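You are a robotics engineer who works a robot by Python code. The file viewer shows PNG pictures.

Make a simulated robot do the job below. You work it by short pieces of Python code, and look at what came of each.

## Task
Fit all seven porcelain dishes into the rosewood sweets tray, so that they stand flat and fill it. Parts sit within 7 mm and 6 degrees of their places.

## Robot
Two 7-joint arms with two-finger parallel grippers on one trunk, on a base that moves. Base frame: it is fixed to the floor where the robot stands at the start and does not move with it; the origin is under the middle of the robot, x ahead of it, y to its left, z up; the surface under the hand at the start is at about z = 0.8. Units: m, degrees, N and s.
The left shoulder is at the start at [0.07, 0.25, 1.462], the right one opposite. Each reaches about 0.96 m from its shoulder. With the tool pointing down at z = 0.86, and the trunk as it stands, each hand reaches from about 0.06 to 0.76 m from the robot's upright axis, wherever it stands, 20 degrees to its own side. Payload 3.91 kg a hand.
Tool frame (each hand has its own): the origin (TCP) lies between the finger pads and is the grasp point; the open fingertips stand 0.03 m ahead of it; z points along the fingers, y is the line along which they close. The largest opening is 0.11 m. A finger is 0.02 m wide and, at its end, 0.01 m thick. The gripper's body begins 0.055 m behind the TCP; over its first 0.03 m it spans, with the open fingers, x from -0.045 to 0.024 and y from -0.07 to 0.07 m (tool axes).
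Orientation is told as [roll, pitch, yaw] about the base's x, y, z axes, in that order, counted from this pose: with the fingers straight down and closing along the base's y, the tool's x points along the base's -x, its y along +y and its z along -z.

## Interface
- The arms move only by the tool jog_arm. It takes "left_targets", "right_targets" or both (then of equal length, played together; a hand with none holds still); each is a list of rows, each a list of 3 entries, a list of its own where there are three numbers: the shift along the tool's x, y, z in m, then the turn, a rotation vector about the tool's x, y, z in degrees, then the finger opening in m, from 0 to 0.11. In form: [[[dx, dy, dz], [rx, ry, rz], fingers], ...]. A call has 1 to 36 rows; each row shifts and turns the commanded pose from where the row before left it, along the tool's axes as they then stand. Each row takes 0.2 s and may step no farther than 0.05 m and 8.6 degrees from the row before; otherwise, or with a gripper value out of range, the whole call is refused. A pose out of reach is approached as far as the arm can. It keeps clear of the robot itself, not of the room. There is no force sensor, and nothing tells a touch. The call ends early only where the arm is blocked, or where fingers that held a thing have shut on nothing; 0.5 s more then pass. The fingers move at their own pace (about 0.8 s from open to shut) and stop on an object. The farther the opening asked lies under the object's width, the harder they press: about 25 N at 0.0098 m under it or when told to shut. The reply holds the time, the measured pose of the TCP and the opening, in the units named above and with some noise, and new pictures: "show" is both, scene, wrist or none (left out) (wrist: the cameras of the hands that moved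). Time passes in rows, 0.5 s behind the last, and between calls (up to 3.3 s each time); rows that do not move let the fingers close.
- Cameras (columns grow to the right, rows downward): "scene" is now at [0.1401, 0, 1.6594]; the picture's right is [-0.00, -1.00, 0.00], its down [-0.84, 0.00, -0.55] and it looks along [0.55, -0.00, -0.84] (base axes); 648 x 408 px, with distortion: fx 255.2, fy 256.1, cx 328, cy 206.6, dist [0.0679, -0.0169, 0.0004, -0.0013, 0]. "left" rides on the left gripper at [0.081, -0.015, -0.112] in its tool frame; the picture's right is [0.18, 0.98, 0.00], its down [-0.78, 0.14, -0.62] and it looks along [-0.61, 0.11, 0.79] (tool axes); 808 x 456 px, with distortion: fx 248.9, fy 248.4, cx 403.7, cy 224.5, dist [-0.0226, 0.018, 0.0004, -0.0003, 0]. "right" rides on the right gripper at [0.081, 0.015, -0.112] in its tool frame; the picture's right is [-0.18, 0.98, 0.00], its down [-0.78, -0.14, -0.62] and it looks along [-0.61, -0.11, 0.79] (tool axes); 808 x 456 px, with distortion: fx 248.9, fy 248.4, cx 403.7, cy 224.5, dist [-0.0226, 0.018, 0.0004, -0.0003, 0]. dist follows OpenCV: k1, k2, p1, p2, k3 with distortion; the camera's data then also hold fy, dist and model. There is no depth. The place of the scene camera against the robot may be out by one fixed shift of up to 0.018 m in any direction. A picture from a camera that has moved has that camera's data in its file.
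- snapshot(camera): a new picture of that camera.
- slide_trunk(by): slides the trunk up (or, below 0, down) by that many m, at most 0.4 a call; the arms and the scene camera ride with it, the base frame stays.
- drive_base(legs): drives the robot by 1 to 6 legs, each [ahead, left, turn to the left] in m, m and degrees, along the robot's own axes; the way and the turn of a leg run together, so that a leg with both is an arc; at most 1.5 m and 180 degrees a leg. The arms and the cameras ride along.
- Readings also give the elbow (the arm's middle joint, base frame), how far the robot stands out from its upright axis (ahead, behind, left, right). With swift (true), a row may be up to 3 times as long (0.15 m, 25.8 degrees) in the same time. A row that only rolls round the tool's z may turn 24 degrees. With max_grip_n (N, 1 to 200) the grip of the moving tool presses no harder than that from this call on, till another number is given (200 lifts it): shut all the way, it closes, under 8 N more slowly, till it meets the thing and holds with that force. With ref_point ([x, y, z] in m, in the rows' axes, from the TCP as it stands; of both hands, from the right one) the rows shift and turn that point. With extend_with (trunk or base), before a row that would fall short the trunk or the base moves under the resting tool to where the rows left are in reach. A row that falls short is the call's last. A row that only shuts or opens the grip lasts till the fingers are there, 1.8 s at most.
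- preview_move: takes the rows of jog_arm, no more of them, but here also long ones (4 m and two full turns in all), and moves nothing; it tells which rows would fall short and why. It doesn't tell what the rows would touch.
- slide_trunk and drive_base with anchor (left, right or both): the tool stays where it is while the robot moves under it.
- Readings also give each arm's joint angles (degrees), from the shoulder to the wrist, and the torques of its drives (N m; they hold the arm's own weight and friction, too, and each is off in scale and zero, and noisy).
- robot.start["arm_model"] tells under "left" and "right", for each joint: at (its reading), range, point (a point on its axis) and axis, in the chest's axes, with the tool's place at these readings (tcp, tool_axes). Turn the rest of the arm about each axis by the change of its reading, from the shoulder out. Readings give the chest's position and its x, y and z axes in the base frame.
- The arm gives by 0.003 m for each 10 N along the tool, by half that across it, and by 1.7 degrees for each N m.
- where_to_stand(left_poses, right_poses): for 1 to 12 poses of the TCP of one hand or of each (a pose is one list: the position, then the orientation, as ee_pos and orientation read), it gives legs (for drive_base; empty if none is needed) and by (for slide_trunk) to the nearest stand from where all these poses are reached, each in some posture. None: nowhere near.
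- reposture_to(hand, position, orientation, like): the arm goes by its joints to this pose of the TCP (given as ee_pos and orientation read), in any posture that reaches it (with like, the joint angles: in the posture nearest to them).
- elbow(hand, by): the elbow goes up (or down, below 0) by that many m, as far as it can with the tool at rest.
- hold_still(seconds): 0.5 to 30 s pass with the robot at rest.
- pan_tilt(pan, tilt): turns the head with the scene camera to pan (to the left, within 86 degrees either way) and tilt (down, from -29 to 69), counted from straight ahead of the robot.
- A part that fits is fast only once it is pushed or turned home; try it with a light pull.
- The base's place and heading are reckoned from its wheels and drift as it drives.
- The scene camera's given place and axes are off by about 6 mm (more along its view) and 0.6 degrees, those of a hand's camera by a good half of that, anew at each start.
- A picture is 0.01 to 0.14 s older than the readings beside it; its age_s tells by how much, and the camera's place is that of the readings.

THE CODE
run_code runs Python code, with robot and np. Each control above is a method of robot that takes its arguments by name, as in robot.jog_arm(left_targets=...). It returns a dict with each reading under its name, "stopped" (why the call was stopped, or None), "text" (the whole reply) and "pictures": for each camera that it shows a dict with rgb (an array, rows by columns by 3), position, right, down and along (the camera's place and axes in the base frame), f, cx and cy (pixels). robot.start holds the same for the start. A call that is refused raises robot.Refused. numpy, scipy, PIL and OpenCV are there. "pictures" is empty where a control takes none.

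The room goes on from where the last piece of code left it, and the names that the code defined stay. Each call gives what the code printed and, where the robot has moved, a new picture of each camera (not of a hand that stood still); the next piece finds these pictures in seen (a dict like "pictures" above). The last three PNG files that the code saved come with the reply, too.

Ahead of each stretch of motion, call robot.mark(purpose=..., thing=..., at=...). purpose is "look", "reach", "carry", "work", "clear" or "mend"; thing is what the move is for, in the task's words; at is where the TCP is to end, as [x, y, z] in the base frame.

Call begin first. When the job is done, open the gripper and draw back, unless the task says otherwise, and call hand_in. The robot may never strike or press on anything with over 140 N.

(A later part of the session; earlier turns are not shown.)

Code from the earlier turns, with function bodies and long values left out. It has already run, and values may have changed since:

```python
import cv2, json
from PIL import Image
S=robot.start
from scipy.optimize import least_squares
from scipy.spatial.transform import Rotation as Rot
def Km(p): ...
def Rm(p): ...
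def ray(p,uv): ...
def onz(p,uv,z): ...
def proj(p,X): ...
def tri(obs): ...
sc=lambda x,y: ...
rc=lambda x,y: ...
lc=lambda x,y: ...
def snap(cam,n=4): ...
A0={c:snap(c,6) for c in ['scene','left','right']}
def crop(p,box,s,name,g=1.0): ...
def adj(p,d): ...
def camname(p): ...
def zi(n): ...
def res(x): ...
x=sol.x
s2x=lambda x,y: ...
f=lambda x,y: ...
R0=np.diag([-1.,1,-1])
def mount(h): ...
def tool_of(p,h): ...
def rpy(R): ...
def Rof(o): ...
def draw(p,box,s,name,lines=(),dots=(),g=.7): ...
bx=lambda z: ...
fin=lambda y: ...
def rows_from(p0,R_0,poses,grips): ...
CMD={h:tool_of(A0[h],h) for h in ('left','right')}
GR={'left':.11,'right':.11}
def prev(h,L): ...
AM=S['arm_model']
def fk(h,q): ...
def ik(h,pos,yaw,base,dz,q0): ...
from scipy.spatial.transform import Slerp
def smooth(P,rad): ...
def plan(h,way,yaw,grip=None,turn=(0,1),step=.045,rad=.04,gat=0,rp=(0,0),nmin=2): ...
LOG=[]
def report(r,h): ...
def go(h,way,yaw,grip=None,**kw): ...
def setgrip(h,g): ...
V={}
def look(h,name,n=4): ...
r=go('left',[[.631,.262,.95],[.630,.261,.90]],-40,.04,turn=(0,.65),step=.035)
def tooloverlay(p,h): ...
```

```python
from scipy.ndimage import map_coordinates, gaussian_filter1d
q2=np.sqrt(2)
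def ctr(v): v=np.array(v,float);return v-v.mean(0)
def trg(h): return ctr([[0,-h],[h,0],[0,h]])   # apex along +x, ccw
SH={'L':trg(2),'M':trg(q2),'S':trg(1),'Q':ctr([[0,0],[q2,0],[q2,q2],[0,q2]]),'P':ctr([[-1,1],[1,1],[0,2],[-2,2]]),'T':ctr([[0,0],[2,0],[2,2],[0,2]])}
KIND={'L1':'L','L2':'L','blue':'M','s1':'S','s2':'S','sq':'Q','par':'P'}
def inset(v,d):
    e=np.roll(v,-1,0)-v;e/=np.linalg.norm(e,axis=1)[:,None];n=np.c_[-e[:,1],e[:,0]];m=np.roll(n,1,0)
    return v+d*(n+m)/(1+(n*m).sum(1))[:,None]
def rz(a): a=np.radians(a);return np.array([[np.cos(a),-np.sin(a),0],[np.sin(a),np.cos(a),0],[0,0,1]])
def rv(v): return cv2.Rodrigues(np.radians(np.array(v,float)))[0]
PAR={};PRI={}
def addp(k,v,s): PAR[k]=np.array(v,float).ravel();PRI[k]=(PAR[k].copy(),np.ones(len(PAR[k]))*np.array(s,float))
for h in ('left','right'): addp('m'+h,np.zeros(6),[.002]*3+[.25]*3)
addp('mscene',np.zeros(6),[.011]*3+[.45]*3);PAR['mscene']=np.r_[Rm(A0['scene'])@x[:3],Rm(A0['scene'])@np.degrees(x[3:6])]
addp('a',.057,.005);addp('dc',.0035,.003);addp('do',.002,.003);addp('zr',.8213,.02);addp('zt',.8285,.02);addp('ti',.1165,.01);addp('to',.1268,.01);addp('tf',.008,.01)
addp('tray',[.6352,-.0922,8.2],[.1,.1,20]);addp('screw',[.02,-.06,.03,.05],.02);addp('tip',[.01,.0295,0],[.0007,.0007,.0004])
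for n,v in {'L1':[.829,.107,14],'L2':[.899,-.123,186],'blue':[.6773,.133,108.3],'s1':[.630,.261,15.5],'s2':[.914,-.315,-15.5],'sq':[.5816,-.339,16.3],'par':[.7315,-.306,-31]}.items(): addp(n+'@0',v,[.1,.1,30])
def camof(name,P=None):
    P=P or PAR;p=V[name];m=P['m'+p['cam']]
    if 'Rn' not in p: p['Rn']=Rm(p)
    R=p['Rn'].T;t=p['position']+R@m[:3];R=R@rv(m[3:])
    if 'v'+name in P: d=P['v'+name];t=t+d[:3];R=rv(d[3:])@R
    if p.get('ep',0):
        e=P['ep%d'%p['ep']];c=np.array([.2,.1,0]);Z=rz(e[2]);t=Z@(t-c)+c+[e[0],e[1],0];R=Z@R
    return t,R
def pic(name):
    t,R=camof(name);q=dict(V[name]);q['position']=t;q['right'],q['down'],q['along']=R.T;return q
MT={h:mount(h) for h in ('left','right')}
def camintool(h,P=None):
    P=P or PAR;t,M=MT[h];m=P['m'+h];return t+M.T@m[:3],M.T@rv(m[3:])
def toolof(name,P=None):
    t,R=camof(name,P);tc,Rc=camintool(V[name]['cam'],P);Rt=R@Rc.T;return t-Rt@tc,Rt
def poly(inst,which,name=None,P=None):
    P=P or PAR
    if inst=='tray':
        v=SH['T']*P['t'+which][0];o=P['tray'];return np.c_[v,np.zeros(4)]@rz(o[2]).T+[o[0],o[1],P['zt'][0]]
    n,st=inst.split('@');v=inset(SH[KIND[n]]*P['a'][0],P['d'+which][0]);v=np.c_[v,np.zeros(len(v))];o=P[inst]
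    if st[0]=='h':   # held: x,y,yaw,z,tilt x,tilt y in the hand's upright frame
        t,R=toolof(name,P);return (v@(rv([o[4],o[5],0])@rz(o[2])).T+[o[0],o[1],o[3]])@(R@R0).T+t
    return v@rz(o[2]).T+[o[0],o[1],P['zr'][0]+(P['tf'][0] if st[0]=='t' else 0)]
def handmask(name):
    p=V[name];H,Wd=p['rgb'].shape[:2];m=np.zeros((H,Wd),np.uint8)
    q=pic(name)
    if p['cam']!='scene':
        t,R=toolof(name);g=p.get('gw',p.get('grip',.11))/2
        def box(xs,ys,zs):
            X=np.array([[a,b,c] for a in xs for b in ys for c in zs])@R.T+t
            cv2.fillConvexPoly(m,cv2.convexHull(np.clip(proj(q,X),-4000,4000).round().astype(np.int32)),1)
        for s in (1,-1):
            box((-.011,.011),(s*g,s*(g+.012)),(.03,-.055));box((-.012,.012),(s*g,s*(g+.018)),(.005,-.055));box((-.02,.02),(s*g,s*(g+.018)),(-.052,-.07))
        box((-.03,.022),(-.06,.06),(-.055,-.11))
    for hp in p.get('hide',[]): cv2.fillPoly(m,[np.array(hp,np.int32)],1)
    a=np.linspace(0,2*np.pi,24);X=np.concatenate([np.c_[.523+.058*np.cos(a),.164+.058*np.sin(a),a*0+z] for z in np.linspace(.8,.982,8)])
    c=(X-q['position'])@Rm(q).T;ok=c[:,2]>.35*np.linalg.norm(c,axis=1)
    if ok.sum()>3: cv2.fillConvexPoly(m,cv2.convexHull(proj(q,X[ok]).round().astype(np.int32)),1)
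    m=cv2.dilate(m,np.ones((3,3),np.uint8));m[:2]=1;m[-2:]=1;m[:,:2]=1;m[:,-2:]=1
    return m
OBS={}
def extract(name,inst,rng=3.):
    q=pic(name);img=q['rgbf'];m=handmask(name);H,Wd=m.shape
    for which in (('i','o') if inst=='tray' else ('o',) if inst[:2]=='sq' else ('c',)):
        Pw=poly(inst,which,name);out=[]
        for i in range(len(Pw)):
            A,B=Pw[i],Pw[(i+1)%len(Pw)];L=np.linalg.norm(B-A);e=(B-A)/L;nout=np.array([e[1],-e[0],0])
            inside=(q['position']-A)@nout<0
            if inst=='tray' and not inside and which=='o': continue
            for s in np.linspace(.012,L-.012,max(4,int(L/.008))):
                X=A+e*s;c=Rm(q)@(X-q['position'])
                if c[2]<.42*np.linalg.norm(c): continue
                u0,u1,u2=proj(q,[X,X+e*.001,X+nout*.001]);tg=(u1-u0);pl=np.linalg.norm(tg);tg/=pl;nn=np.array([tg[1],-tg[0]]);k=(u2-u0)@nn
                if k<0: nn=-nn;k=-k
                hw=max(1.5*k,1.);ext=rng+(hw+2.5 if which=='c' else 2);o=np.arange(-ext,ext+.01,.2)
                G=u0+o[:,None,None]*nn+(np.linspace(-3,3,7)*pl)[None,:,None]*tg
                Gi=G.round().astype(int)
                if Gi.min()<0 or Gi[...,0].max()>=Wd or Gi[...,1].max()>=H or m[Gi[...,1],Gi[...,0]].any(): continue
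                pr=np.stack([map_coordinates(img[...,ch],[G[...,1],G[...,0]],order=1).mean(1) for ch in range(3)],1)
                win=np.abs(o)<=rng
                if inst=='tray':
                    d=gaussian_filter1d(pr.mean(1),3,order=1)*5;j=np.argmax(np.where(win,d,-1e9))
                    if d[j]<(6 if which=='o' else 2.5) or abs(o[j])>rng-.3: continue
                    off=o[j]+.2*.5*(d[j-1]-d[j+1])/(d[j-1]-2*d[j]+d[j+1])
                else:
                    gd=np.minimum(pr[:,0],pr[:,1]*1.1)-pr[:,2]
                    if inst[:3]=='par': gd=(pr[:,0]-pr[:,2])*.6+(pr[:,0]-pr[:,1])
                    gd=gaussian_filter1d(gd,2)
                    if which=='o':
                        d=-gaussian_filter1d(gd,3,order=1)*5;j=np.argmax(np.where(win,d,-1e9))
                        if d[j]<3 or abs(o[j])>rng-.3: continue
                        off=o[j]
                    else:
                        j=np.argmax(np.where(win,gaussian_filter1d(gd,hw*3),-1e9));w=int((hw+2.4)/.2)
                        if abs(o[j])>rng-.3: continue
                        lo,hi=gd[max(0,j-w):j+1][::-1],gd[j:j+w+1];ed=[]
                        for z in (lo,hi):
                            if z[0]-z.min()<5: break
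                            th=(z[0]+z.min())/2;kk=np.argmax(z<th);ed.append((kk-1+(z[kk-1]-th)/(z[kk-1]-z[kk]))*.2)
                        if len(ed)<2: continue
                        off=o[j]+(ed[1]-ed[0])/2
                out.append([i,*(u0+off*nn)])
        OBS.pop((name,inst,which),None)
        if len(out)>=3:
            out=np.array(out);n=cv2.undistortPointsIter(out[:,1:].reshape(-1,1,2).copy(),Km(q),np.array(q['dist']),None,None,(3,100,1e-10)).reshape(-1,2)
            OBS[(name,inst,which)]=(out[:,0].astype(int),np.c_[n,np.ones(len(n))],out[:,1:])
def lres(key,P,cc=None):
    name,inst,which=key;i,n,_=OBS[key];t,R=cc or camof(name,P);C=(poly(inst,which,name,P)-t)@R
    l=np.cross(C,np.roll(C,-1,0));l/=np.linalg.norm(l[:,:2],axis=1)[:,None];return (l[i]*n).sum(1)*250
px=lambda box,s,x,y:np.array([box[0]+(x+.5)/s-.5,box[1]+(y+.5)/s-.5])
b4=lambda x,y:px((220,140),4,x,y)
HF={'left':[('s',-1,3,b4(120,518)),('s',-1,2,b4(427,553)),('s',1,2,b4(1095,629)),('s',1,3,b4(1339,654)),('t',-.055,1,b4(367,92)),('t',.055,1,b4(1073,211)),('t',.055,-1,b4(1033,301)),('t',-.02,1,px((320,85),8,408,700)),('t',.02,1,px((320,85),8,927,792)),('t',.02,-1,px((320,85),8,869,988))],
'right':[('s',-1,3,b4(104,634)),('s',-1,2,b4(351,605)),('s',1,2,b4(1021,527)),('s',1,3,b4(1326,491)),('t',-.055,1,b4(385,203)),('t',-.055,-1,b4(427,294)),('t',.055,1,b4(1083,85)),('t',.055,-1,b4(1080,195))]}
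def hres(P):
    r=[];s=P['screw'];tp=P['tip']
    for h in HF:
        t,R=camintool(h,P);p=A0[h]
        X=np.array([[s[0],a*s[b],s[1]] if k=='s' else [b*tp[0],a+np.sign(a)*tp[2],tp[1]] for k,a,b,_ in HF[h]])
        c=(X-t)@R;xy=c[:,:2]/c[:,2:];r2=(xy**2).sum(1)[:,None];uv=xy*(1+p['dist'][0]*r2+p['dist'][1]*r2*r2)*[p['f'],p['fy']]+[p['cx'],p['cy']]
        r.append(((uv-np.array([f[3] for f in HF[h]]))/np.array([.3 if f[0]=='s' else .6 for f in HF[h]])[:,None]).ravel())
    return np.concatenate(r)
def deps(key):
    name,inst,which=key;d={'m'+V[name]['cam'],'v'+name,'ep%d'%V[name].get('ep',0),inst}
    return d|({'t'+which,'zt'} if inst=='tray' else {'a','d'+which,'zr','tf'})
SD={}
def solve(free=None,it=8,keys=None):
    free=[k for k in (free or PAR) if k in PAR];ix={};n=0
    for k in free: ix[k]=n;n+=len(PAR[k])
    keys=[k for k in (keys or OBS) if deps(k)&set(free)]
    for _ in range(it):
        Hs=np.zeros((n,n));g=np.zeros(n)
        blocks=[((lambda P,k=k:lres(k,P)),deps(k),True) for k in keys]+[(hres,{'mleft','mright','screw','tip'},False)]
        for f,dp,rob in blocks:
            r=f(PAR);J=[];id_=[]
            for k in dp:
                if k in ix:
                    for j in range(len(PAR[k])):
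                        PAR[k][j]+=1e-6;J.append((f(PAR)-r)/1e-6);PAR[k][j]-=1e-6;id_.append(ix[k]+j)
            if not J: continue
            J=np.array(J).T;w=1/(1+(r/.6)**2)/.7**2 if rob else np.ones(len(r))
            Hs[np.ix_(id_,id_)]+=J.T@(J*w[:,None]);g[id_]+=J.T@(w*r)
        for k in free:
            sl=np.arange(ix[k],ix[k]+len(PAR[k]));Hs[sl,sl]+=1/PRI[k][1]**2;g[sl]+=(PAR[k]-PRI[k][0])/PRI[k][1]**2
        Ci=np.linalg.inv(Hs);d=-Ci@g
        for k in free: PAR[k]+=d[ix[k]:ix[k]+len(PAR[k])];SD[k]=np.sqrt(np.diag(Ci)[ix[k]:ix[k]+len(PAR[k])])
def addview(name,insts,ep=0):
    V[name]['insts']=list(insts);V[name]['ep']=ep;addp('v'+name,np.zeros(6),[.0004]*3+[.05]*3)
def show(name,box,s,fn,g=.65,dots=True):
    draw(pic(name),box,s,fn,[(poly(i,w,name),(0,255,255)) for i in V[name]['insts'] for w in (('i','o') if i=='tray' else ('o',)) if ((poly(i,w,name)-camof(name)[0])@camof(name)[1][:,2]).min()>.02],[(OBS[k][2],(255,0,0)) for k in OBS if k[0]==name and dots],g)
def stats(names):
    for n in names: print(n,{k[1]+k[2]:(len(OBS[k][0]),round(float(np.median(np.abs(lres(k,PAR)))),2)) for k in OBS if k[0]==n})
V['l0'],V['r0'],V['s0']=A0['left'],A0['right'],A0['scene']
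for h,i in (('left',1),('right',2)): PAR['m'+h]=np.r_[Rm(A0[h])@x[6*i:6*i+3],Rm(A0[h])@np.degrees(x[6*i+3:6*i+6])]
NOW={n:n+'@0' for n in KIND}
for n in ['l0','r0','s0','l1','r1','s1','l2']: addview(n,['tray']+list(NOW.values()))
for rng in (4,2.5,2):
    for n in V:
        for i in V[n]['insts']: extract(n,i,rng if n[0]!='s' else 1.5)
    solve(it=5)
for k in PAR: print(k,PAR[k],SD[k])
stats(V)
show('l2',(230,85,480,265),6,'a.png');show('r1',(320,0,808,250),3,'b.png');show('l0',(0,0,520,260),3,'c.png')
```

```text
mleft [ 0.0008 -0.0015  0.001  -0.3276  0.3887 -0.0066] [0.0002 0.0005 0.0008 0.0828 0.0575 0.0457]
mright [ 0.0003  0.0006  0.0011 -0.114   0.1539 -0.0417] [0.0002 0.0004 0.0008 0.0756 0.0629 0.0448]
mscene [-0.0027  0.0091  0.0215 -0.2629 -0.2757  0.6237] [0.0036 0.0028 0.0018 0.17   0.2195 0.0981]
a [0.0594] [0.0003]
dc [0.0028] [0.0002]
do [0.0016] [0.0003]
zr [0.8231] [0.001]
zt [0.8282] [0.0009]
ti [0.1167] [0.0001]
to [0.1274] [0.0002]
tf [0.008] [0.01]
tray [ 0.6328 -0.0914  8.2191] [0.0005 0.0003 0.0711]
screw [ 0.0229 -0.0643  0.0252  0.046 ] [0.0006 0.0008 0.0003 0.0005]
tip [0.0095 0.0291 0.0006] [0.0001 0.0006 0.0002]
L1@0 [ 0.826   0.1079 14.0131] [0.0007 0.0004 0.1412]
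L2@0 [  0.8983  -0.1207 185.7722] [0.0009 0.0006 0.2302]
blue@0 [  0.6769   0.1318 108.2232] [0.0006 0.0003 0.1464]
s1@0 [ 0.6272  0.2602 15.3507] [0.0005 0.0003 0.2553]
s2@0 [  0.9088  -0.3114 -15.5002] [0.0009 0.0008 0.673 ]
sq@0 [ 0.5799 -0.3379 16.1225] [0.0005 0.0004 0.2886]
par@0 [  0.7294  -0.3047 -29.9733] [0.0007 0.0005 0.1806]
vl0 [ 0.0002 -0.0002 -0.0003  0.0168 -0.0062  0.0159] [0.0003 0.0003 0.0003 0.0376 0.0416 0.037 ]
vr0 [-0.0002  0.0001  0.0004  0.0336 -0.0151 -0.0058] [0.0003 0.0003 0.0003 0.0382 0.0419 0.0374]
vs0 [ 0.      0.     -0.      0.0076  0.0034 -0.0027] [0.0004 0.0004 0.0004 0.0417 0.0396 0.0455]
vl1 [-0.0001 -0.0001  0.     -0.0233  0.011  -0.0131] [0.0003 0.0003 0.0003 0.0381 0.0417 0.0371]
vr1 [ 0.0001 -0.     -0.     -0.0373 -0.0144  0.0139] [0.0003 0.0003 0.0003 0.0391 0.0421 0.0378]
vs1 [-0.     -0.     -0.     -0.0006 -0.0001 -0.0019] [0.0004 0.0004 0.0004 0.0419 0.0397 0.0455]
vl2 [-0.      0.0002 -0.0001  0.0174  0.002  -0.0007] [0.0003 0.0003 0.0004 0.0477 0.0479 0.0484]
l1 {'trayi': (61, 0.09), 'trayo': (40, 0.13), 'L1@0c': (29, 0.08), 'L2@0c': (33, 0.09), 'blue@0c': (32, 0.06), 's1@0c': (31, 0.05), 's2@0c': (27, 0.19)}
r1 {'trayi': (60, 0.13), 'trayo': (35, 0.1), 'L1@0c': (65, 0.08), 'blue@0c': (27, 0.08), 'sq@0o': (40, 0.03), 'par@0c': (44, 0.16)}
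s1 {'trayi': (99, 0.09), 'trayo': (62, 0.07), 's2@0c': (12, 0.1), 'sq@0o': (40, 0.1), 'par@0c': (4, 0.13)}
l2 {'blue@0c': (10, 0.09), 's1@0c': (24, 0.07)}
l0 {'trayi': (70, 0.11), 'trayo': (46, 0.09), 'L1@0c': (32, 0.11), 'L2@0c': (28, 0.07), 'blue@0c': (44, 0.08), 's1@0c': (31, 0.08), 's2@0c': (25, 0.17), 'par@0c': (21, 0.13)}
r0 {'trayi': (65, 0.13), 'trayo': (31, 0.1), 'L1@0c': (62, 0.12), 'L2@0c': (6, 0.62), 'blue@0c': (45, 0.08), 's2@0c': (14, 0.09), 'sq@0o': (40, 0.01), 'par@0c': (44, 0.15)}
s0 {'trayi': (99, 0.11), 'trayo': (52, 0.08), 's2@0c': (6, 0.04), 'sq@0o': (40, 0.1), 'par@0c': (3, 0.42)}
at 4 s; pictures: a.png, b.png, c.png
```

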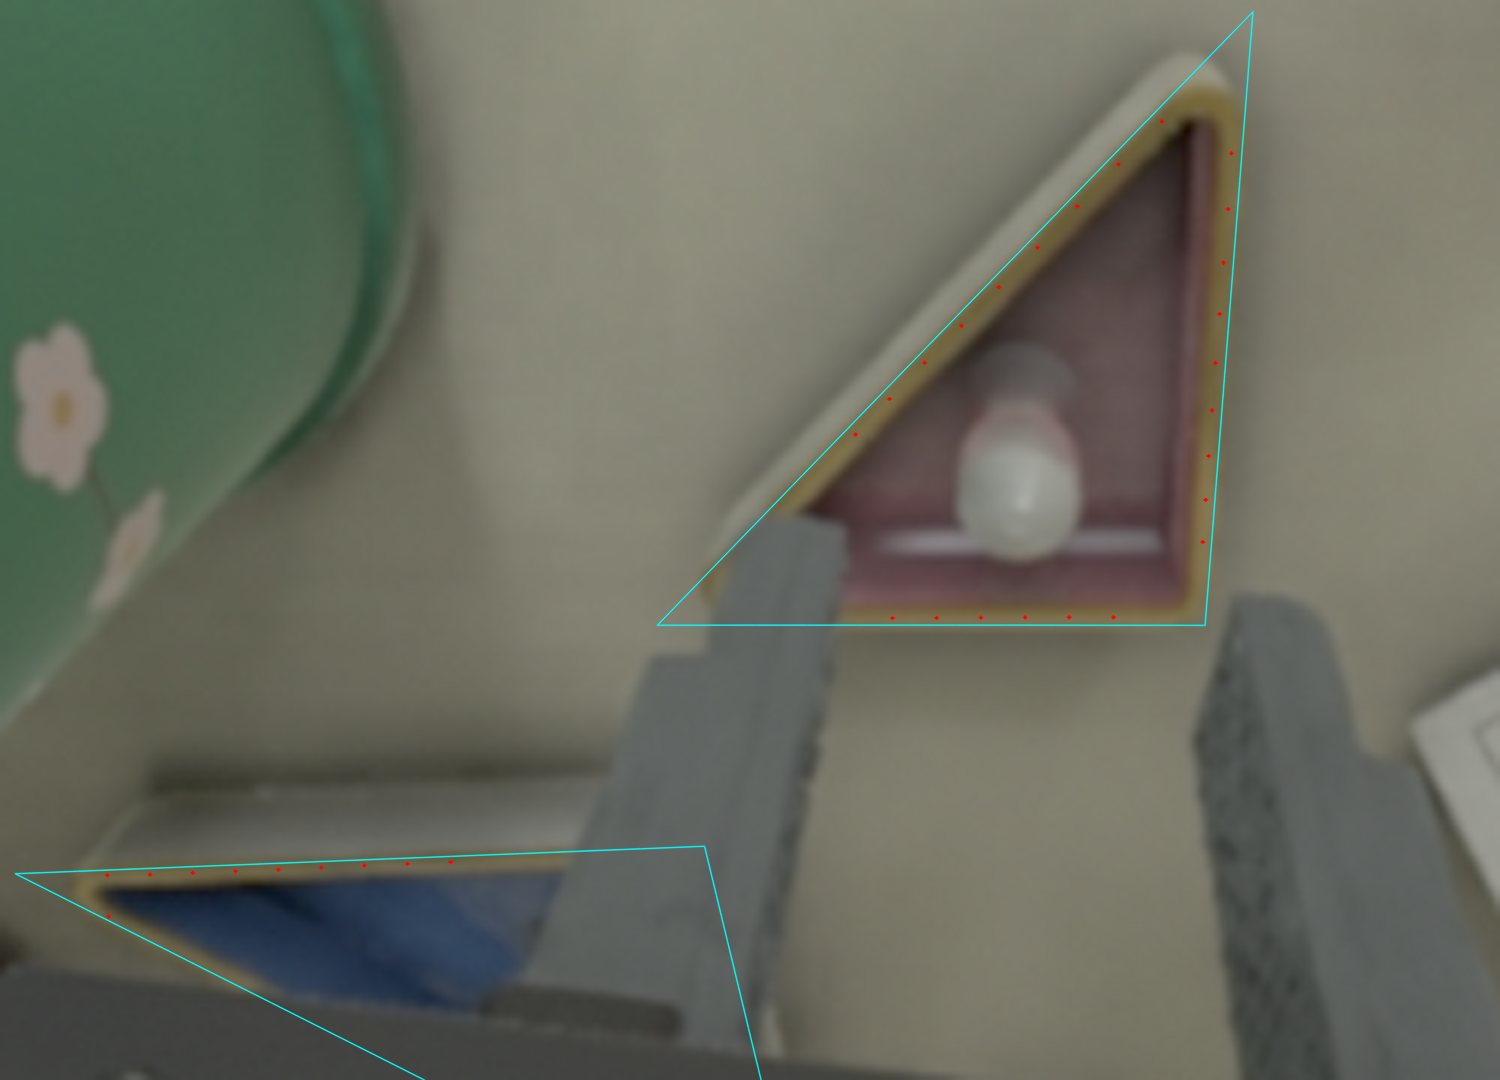

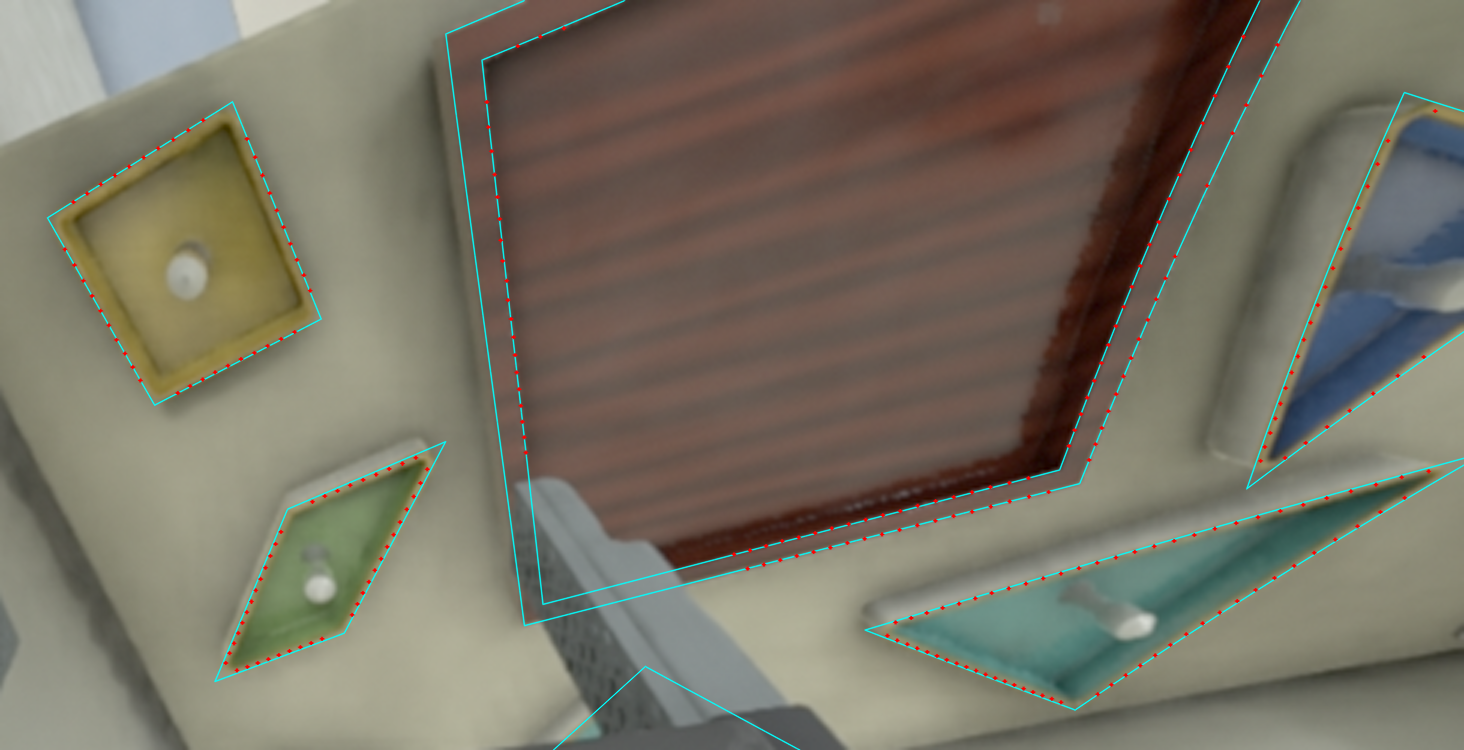

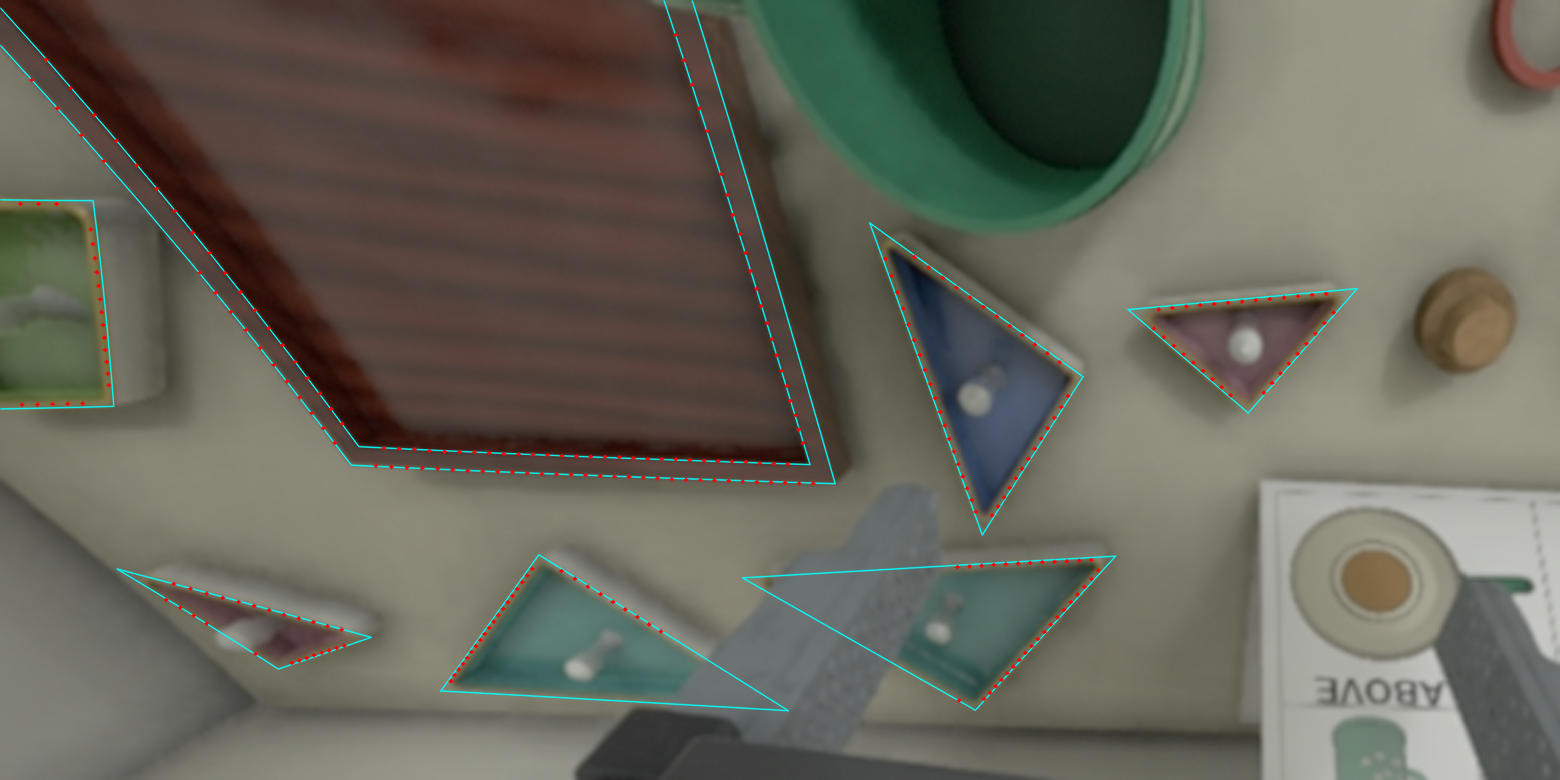

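```python
# per-kind inset against a fixed nominal unit
AU=.0585
for k in 'LMSQP': addp('d'+k,.0022,.003)
RW=.00125  # half rim width
def poly(inst,which,name=None,P=None):
    P=P or PAR
    if inst=='tray':
        v=SH['T']*P['t'+which][0];o=P['tray'];return np.c_[v,np.zeros(4)]@rz(o[2]).T+[o[0],o[1],P['zt'][0]]
    n,st=inst.split('@');v=inset(SH[KIND[n]]*AU,P['d'+KIND[n]][0]-(RW if which=='o' else 0));v=np.c_[v,np.zeros(len(v))];o=P[inst]
    if st[0]=='h':
        t,R=toolof(name,P);return (v@(rv([o[4],o[5],0])@rz(o[2])).T+[o[0],o[1],o[3]])@(R@R0).T+t
    return v@rz(o[2]).T+[o[0],o[1],P['zr'][0]+(P['tf'][0] if st[0]=='t' else 0)]
def deps(key):
    name,inst,which=key;d={'m'+V[name]['cam'],'v'+name,'ep%d'%V[name].get('ep',0),inst}
    return d|({'t'+which,'zt'} if inst=='tray' else {'d'+KIND[inst.split('@')[0]],'zr','tf'})
for k in ('a','dc','do'): PAR.pop(k,None)
solve(it=5)
for k in PAR:
    if k[0]!='v':print(k,PAR[k],SD[k])
def rings(inst,prof):
    o=PAR[inst];a=np.linspace(0,2*np.pi,16,endpoint=False)
    return [(np.c_[o[0]+r*np.cos(a),o[1]+r*np.sin(a),a*0+PAR['zr'][0]+z],c) for z,r,c in prof]
prof=[(-.018,.0002,(255,0,0)),(-.01,.0002,(255,0,0)),(0,.0002,(0,255,0)),(.01,.0002,(255,0,0)),(.02,.0002,(255,0,0)),(.03,.0002,(255,0,0)),(.015,.007,(255,255,0))]
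ims=[]
for n,i,w in [('l2','s1@0',30),('r0','blue@0',30),('r1','L1@0',30),('l0','L2@0',20),('l0','s2@0',20),('r1','par@0',20)]:
    c=proj(pic(n),np.r_[PAR[i][:2],.825])[0].round().astype(int)
    draw(pic(n),(c[0]-w,c[1]-w,c[0]+w,c[1]+w),240//w,'t.png',rings(i,prof),g=.6);ims.append(np.array(Image.open('t.png')))
Image.fromarray(np.vstack([np.hstack(ims[:3]),np.hstack(ims[3:])])).save('a.png')
L=[(poly(i,'o')-[0,0,dz],c) for i in ('blue@0','L1@0','s1@0') for dz,c in ((.022,(255,0,0)),)]+[(poly('tray','i')-[0,0,.02],(255,255,0)),(poly('tray','o')-[0,0,.028],(255,0,0))]
draw(pic('r1'),(590,0,808,240),6,'b.png',L,g=.5)
draw(pic('l2'),(230,85,480,265),6,'c.png',L[:3:2],g=.6)
```

```text
mleft [ 0.0008 -0.0015  0.001  -0.3135  0.3736  0.0019] [0.0002 0.0005 0.0008 0.083  0.0582 0.0458]
mright [ 0.0003  0.0006  0.0012 -0.0946  0.1594 -0.0375] [0.0002 0.0004 0.0008 0.0761 0.0637 0.0449]
mscene [-0.0026  0.0092  0.0216 -0.2622 -0.2824  0.6247] [0.0036 0.0028 0.0018 0.1699 0.2198 0.0983]
zr [0.8232] [0.001]
zt [0.8282] [0.0009]
ti [0.1167] [0.0001]
to [0.1274] [0.0002]
tf [0.008] [0.01]
tray [ 0.6327 -0.0914  8.2089] [0.0005 0.0003 0.0716]
screw [ 0.0229 -0.0644  0.0252  0.0459] [0.0006 0.0008 0.0003 0.0005]
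tip [0.0095 0.0291 0.0006] [0.0001 0.0006 0.0002]
L1@0 [ 0.826   0.1079 13.9762] [0.0007 0.0004 0.1421]
L2@0 [  0.8981  -0.1208 185.7541] [0.0009 0.0006 0.2302]
blue@0 [  0.6768   0.1319 108.2028] [0.0006 0.0003 0.1473]
s1@0 [ 0.6272  0.2601 15.3225] [0.0005 0.0004 0.2567]
s2@0 [  0.9087  -0.3115 -15.537 ] [0.0009 0.0008 0.6699]
sq@0 [ 0.5799 -0.3378 16.121 ] [0.0005 0.0004 0.2888]
par@0 [  0.7292  -0.3046 -29.8923] [0.0007 0.0005 0.1699]
dL [0.002] [0.0001]
dM [0.0022] [0.0001]
dS [0.0024] [0.0001]
dQ [0.0023] [0.0001]
dP [0.0026] [0.0001]
at 4 s; pictures: a.png, b.png, c.png
```

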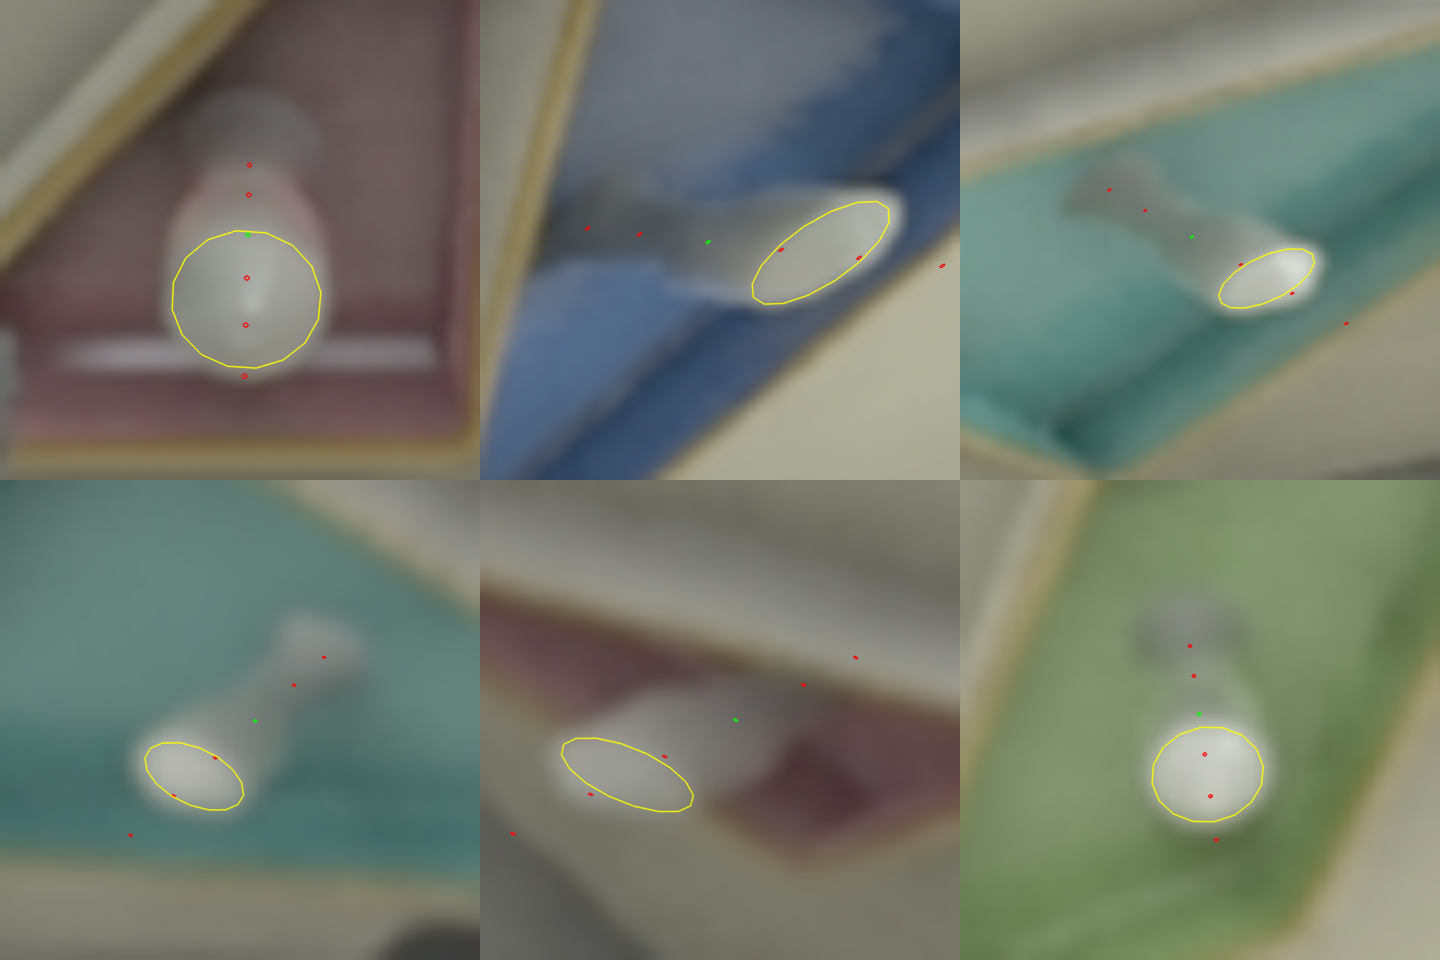

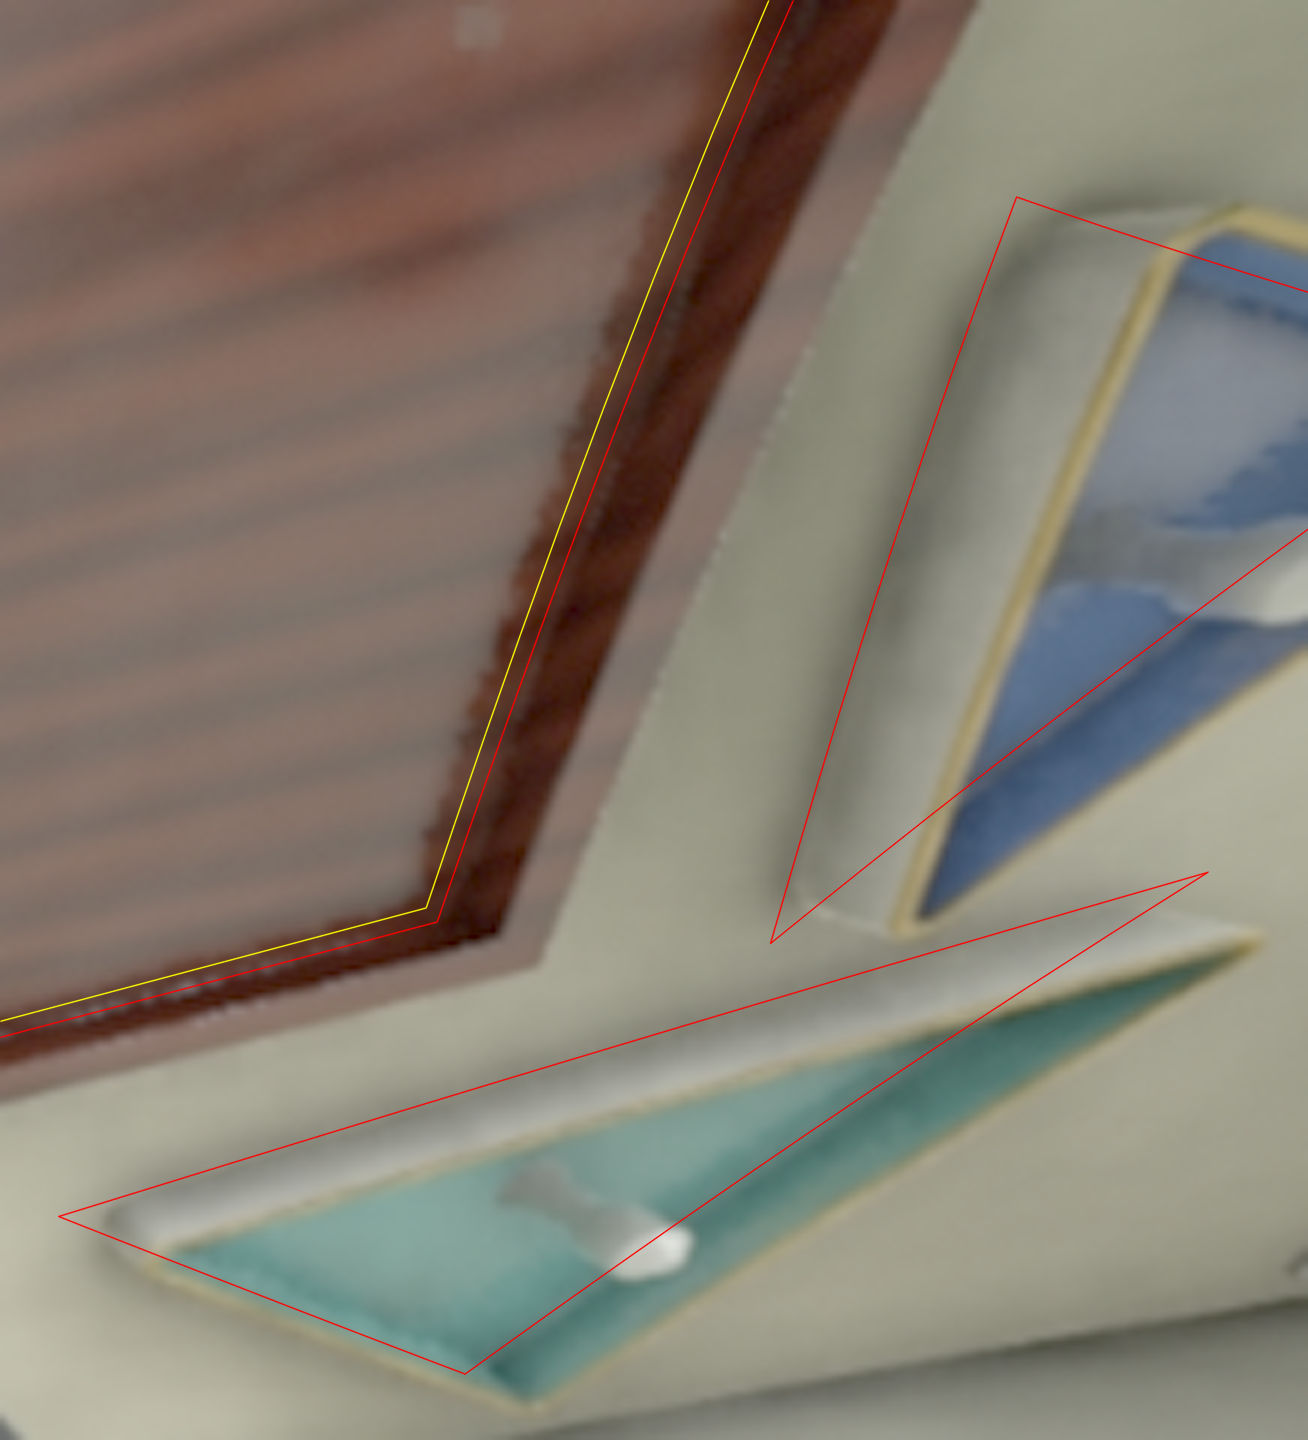

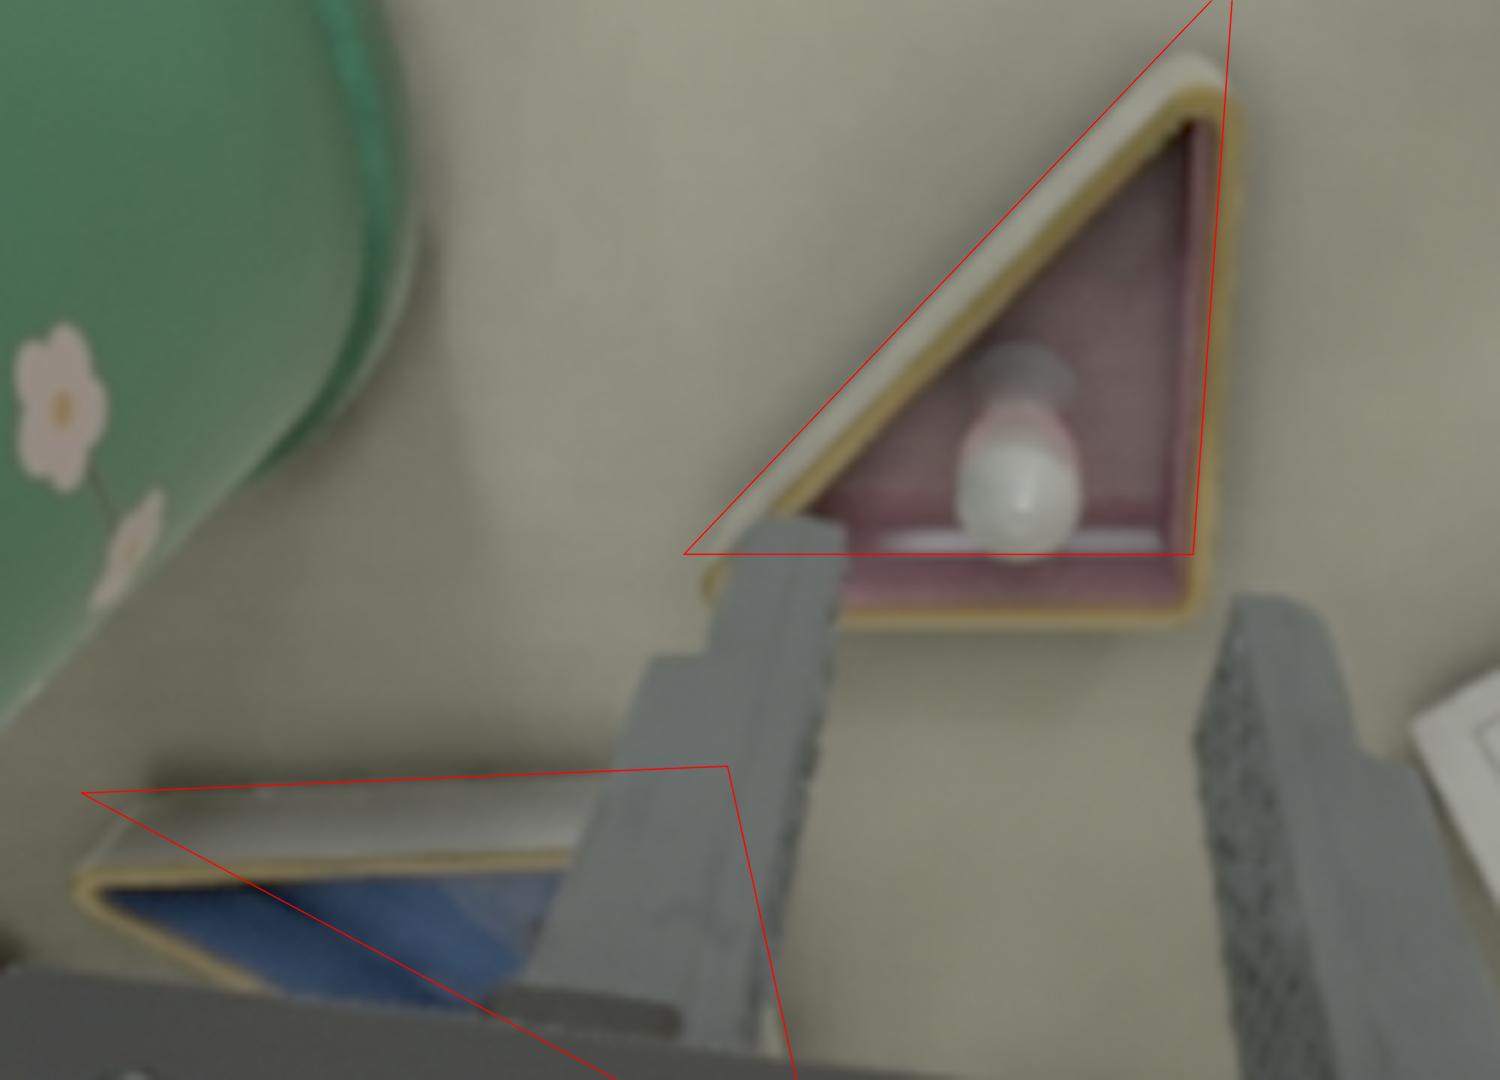

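```python
print(toolof('l2')[0])
robot.mark(purpose='reach',thing='small triangular porcelain dish (left)',at=[.6272,.2601,.855])
r=go('left',[[.6282,.2602,.8555]],-40,.03,step=.02)
p=look('left','l3');addview('l3',['s1@0','blue@0'])
for rng in (5,2.5):
    for i in V['l3']['insts']: extract('l3',i,rng)
    solve(it=3)
stats(['l3']);print(toolof('l3')[0],PAR['s1@0'],PAR['zr'],PAR['mleft'],PAR['vl3'])
show('l3',(280,90,500,280),6,'a.png')
```

```text
[0.6286 0.261  0.8997]
4 rows
t 4.9 stopped: None | pos [0.628, 0.2605, 0.8558] [-0.1, 0.0, -40.1] grip 0.0298 elbow [0.3299, 0.4462, 1.1772] chest [0.0062, 0.0008, 1.4117] 
 q [46.5, 31.8, -70.6, 67.7, 57.9, -71.5, -5.2] tq [21.54, 2.94, 5.4, 4.9, -0.32, 0.09, 0.05] out [0.682, 0.29, 0.528, 0.508]
l3 tool by camera [0.6276 0.2614 0.8564] [ -0.0127   0.0363 -40.0901] cmd [0.6282 0.2602 0.8555] [  0.   0. -40.]
l3 {'s1@0c': (15, 0.07)}
[0.6271 0.2611 0.8563] [ 0.6277  0.2603 15.2506] [0.823] [ 0.0008 -0.0016  0.0012 -0.3634  0.3713  0.0121] [-0.0005 -0.0003 -0.0002 -0.0116  0.0223 -0.008 ]
at 5 s; pictures: scene, left, a.png
```

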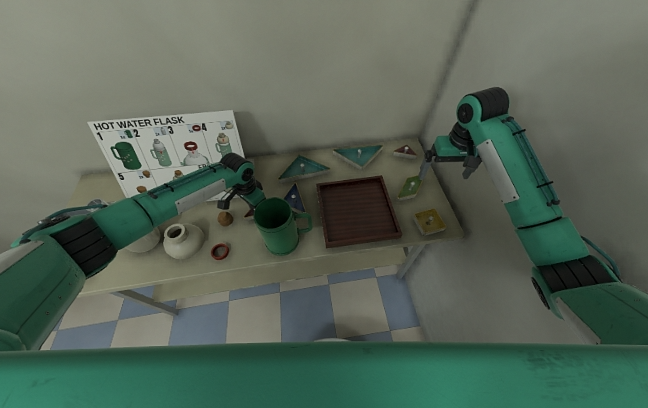

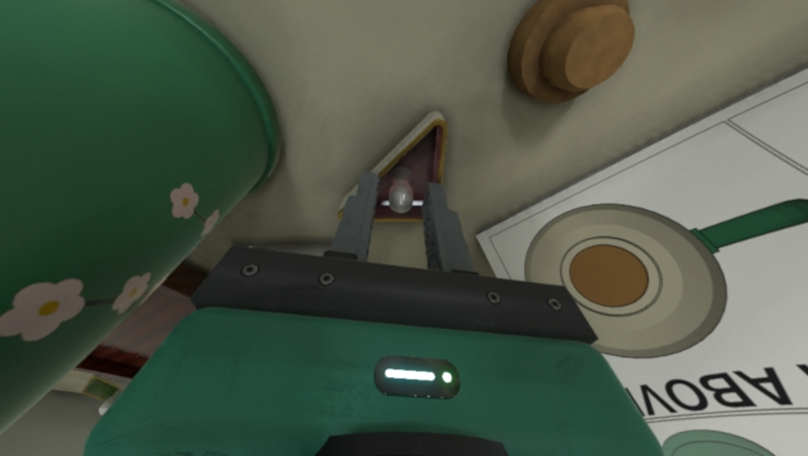

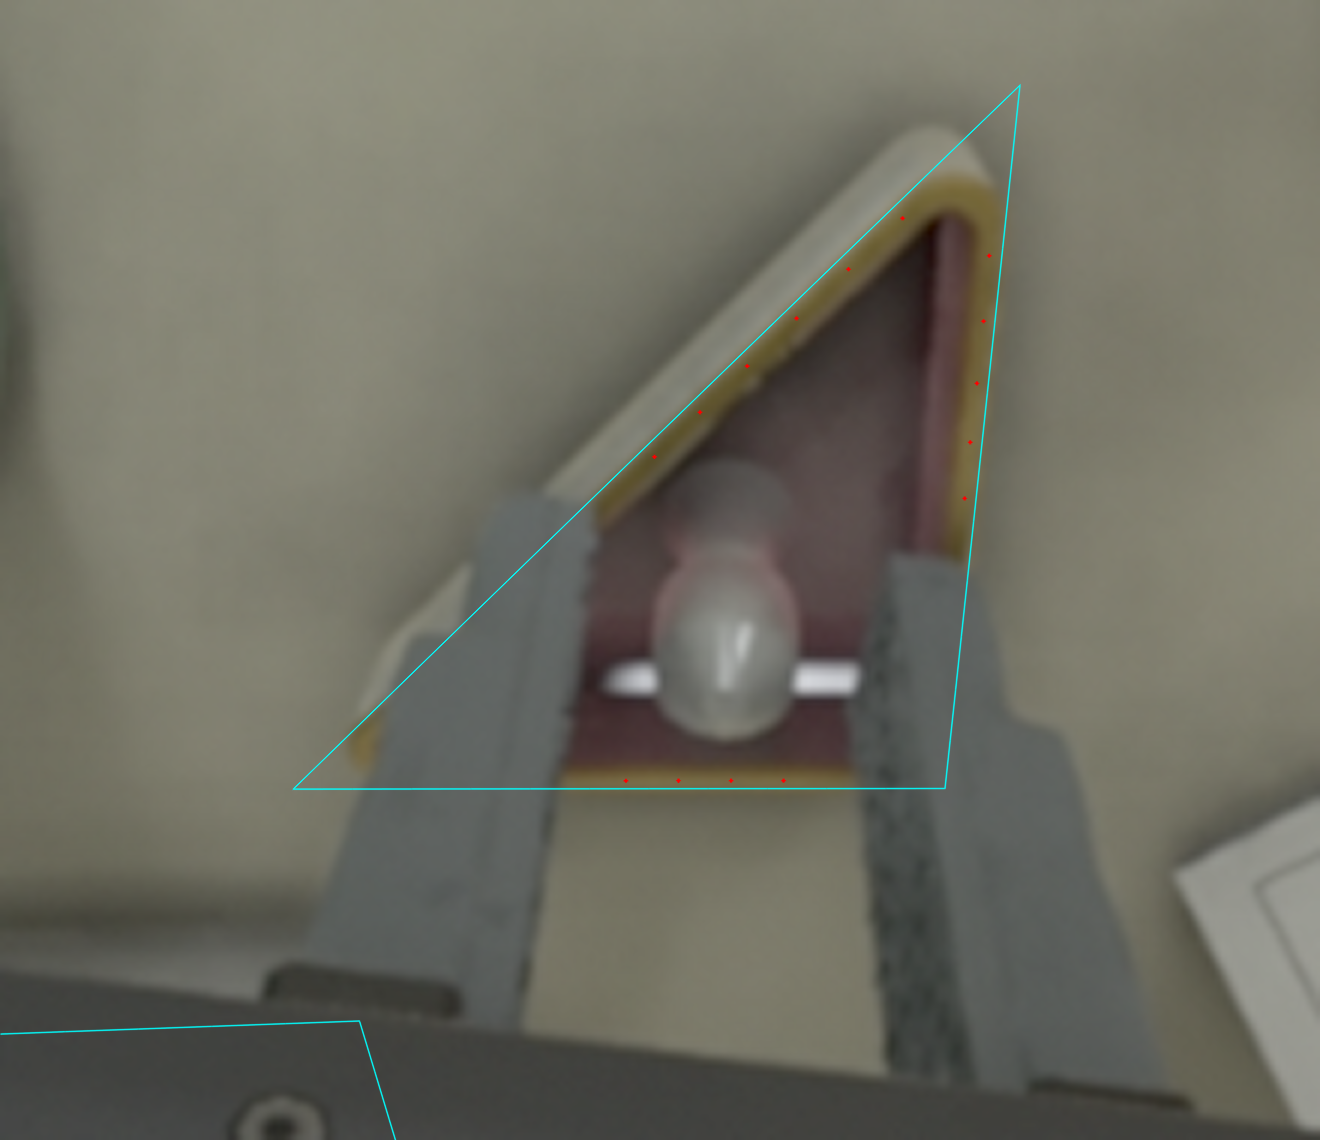

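```python
def close(h,d=(0,0,0)):
    p0,R=CMD[h];q=p0+np.array(d);poses=([(q,R)] if np.any(d) else [])+[(q,R)]
    r=robot.jog_arm(**{h+'_targets':rows_from(p0,R,poses,([.024] if np.any(d) else [])+[0.])});CMD[h]=(q,R);GR[h]=0.;LOG.append(r);report(r,h);return r
r=close('left',(0,0,-.0015))
def see(h,name,insts,ep=0,rngs=(4,2.5),free=None):
    p=look(h,name);p['gw']=LOG[-1][h+'_grip_width'];addview(name,insts,ep)
    for rng in rngs:
        for i in insts: extract(name,i,rng)
        solve(free=['v'+name]+(free or []),it=4)
    stats([name]);t,R=toolof(name);print(' tool',t,rpy(R),'dv',PAR['v'+name])
    for k in (free or []): print(' ',k,PAR[k],'+-',SD[k])
addp('s1@1',PAR['s1@0'],[.01,.01,10])
see('left','l4',['s1@1'],free=['s1@1'])
show('l4',(280,90,500,280),6,'a.png')
```

```text
t 5.6 stopped: None | pos [0.6282, 0.2598, 0.8544] [-0.1, 0.0, -40.1] grip 0.0141 elbow [0.3254, 0.4431, 1.1753] chest [0.0061, 0.0008, 1.4117] 
 q [46.4, 31.7, -70.6, 67.4, 57.9, -71.4, -5.4] tq [20.9, 3.54, 5.07, 5.21, -0.31, -0.2, 0.03] out [0.683, 0.29, 0.527, 0.508]
l4 tool by camera [0.6284 0.2613 0.8544] [ -0.1236   0.113  -40.0201] cmd [0.6282 0.2602 0.854 ] [  0.   0. -40.]
l4 {'s1@1c': (11, 0.06)}
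 tool [0.6284 0.2613 0.8544] [ -0.1235   0.1122 -40.0201] dv [-0.     -0.      0.     -0.0005 -0.0006 -0.    ]
  s1@1 [ 0.6286  0.2605 15.0345] +- [0.0006 0.0005 0.787 ]
at 6 s; pictures: scene, left, a.png
```

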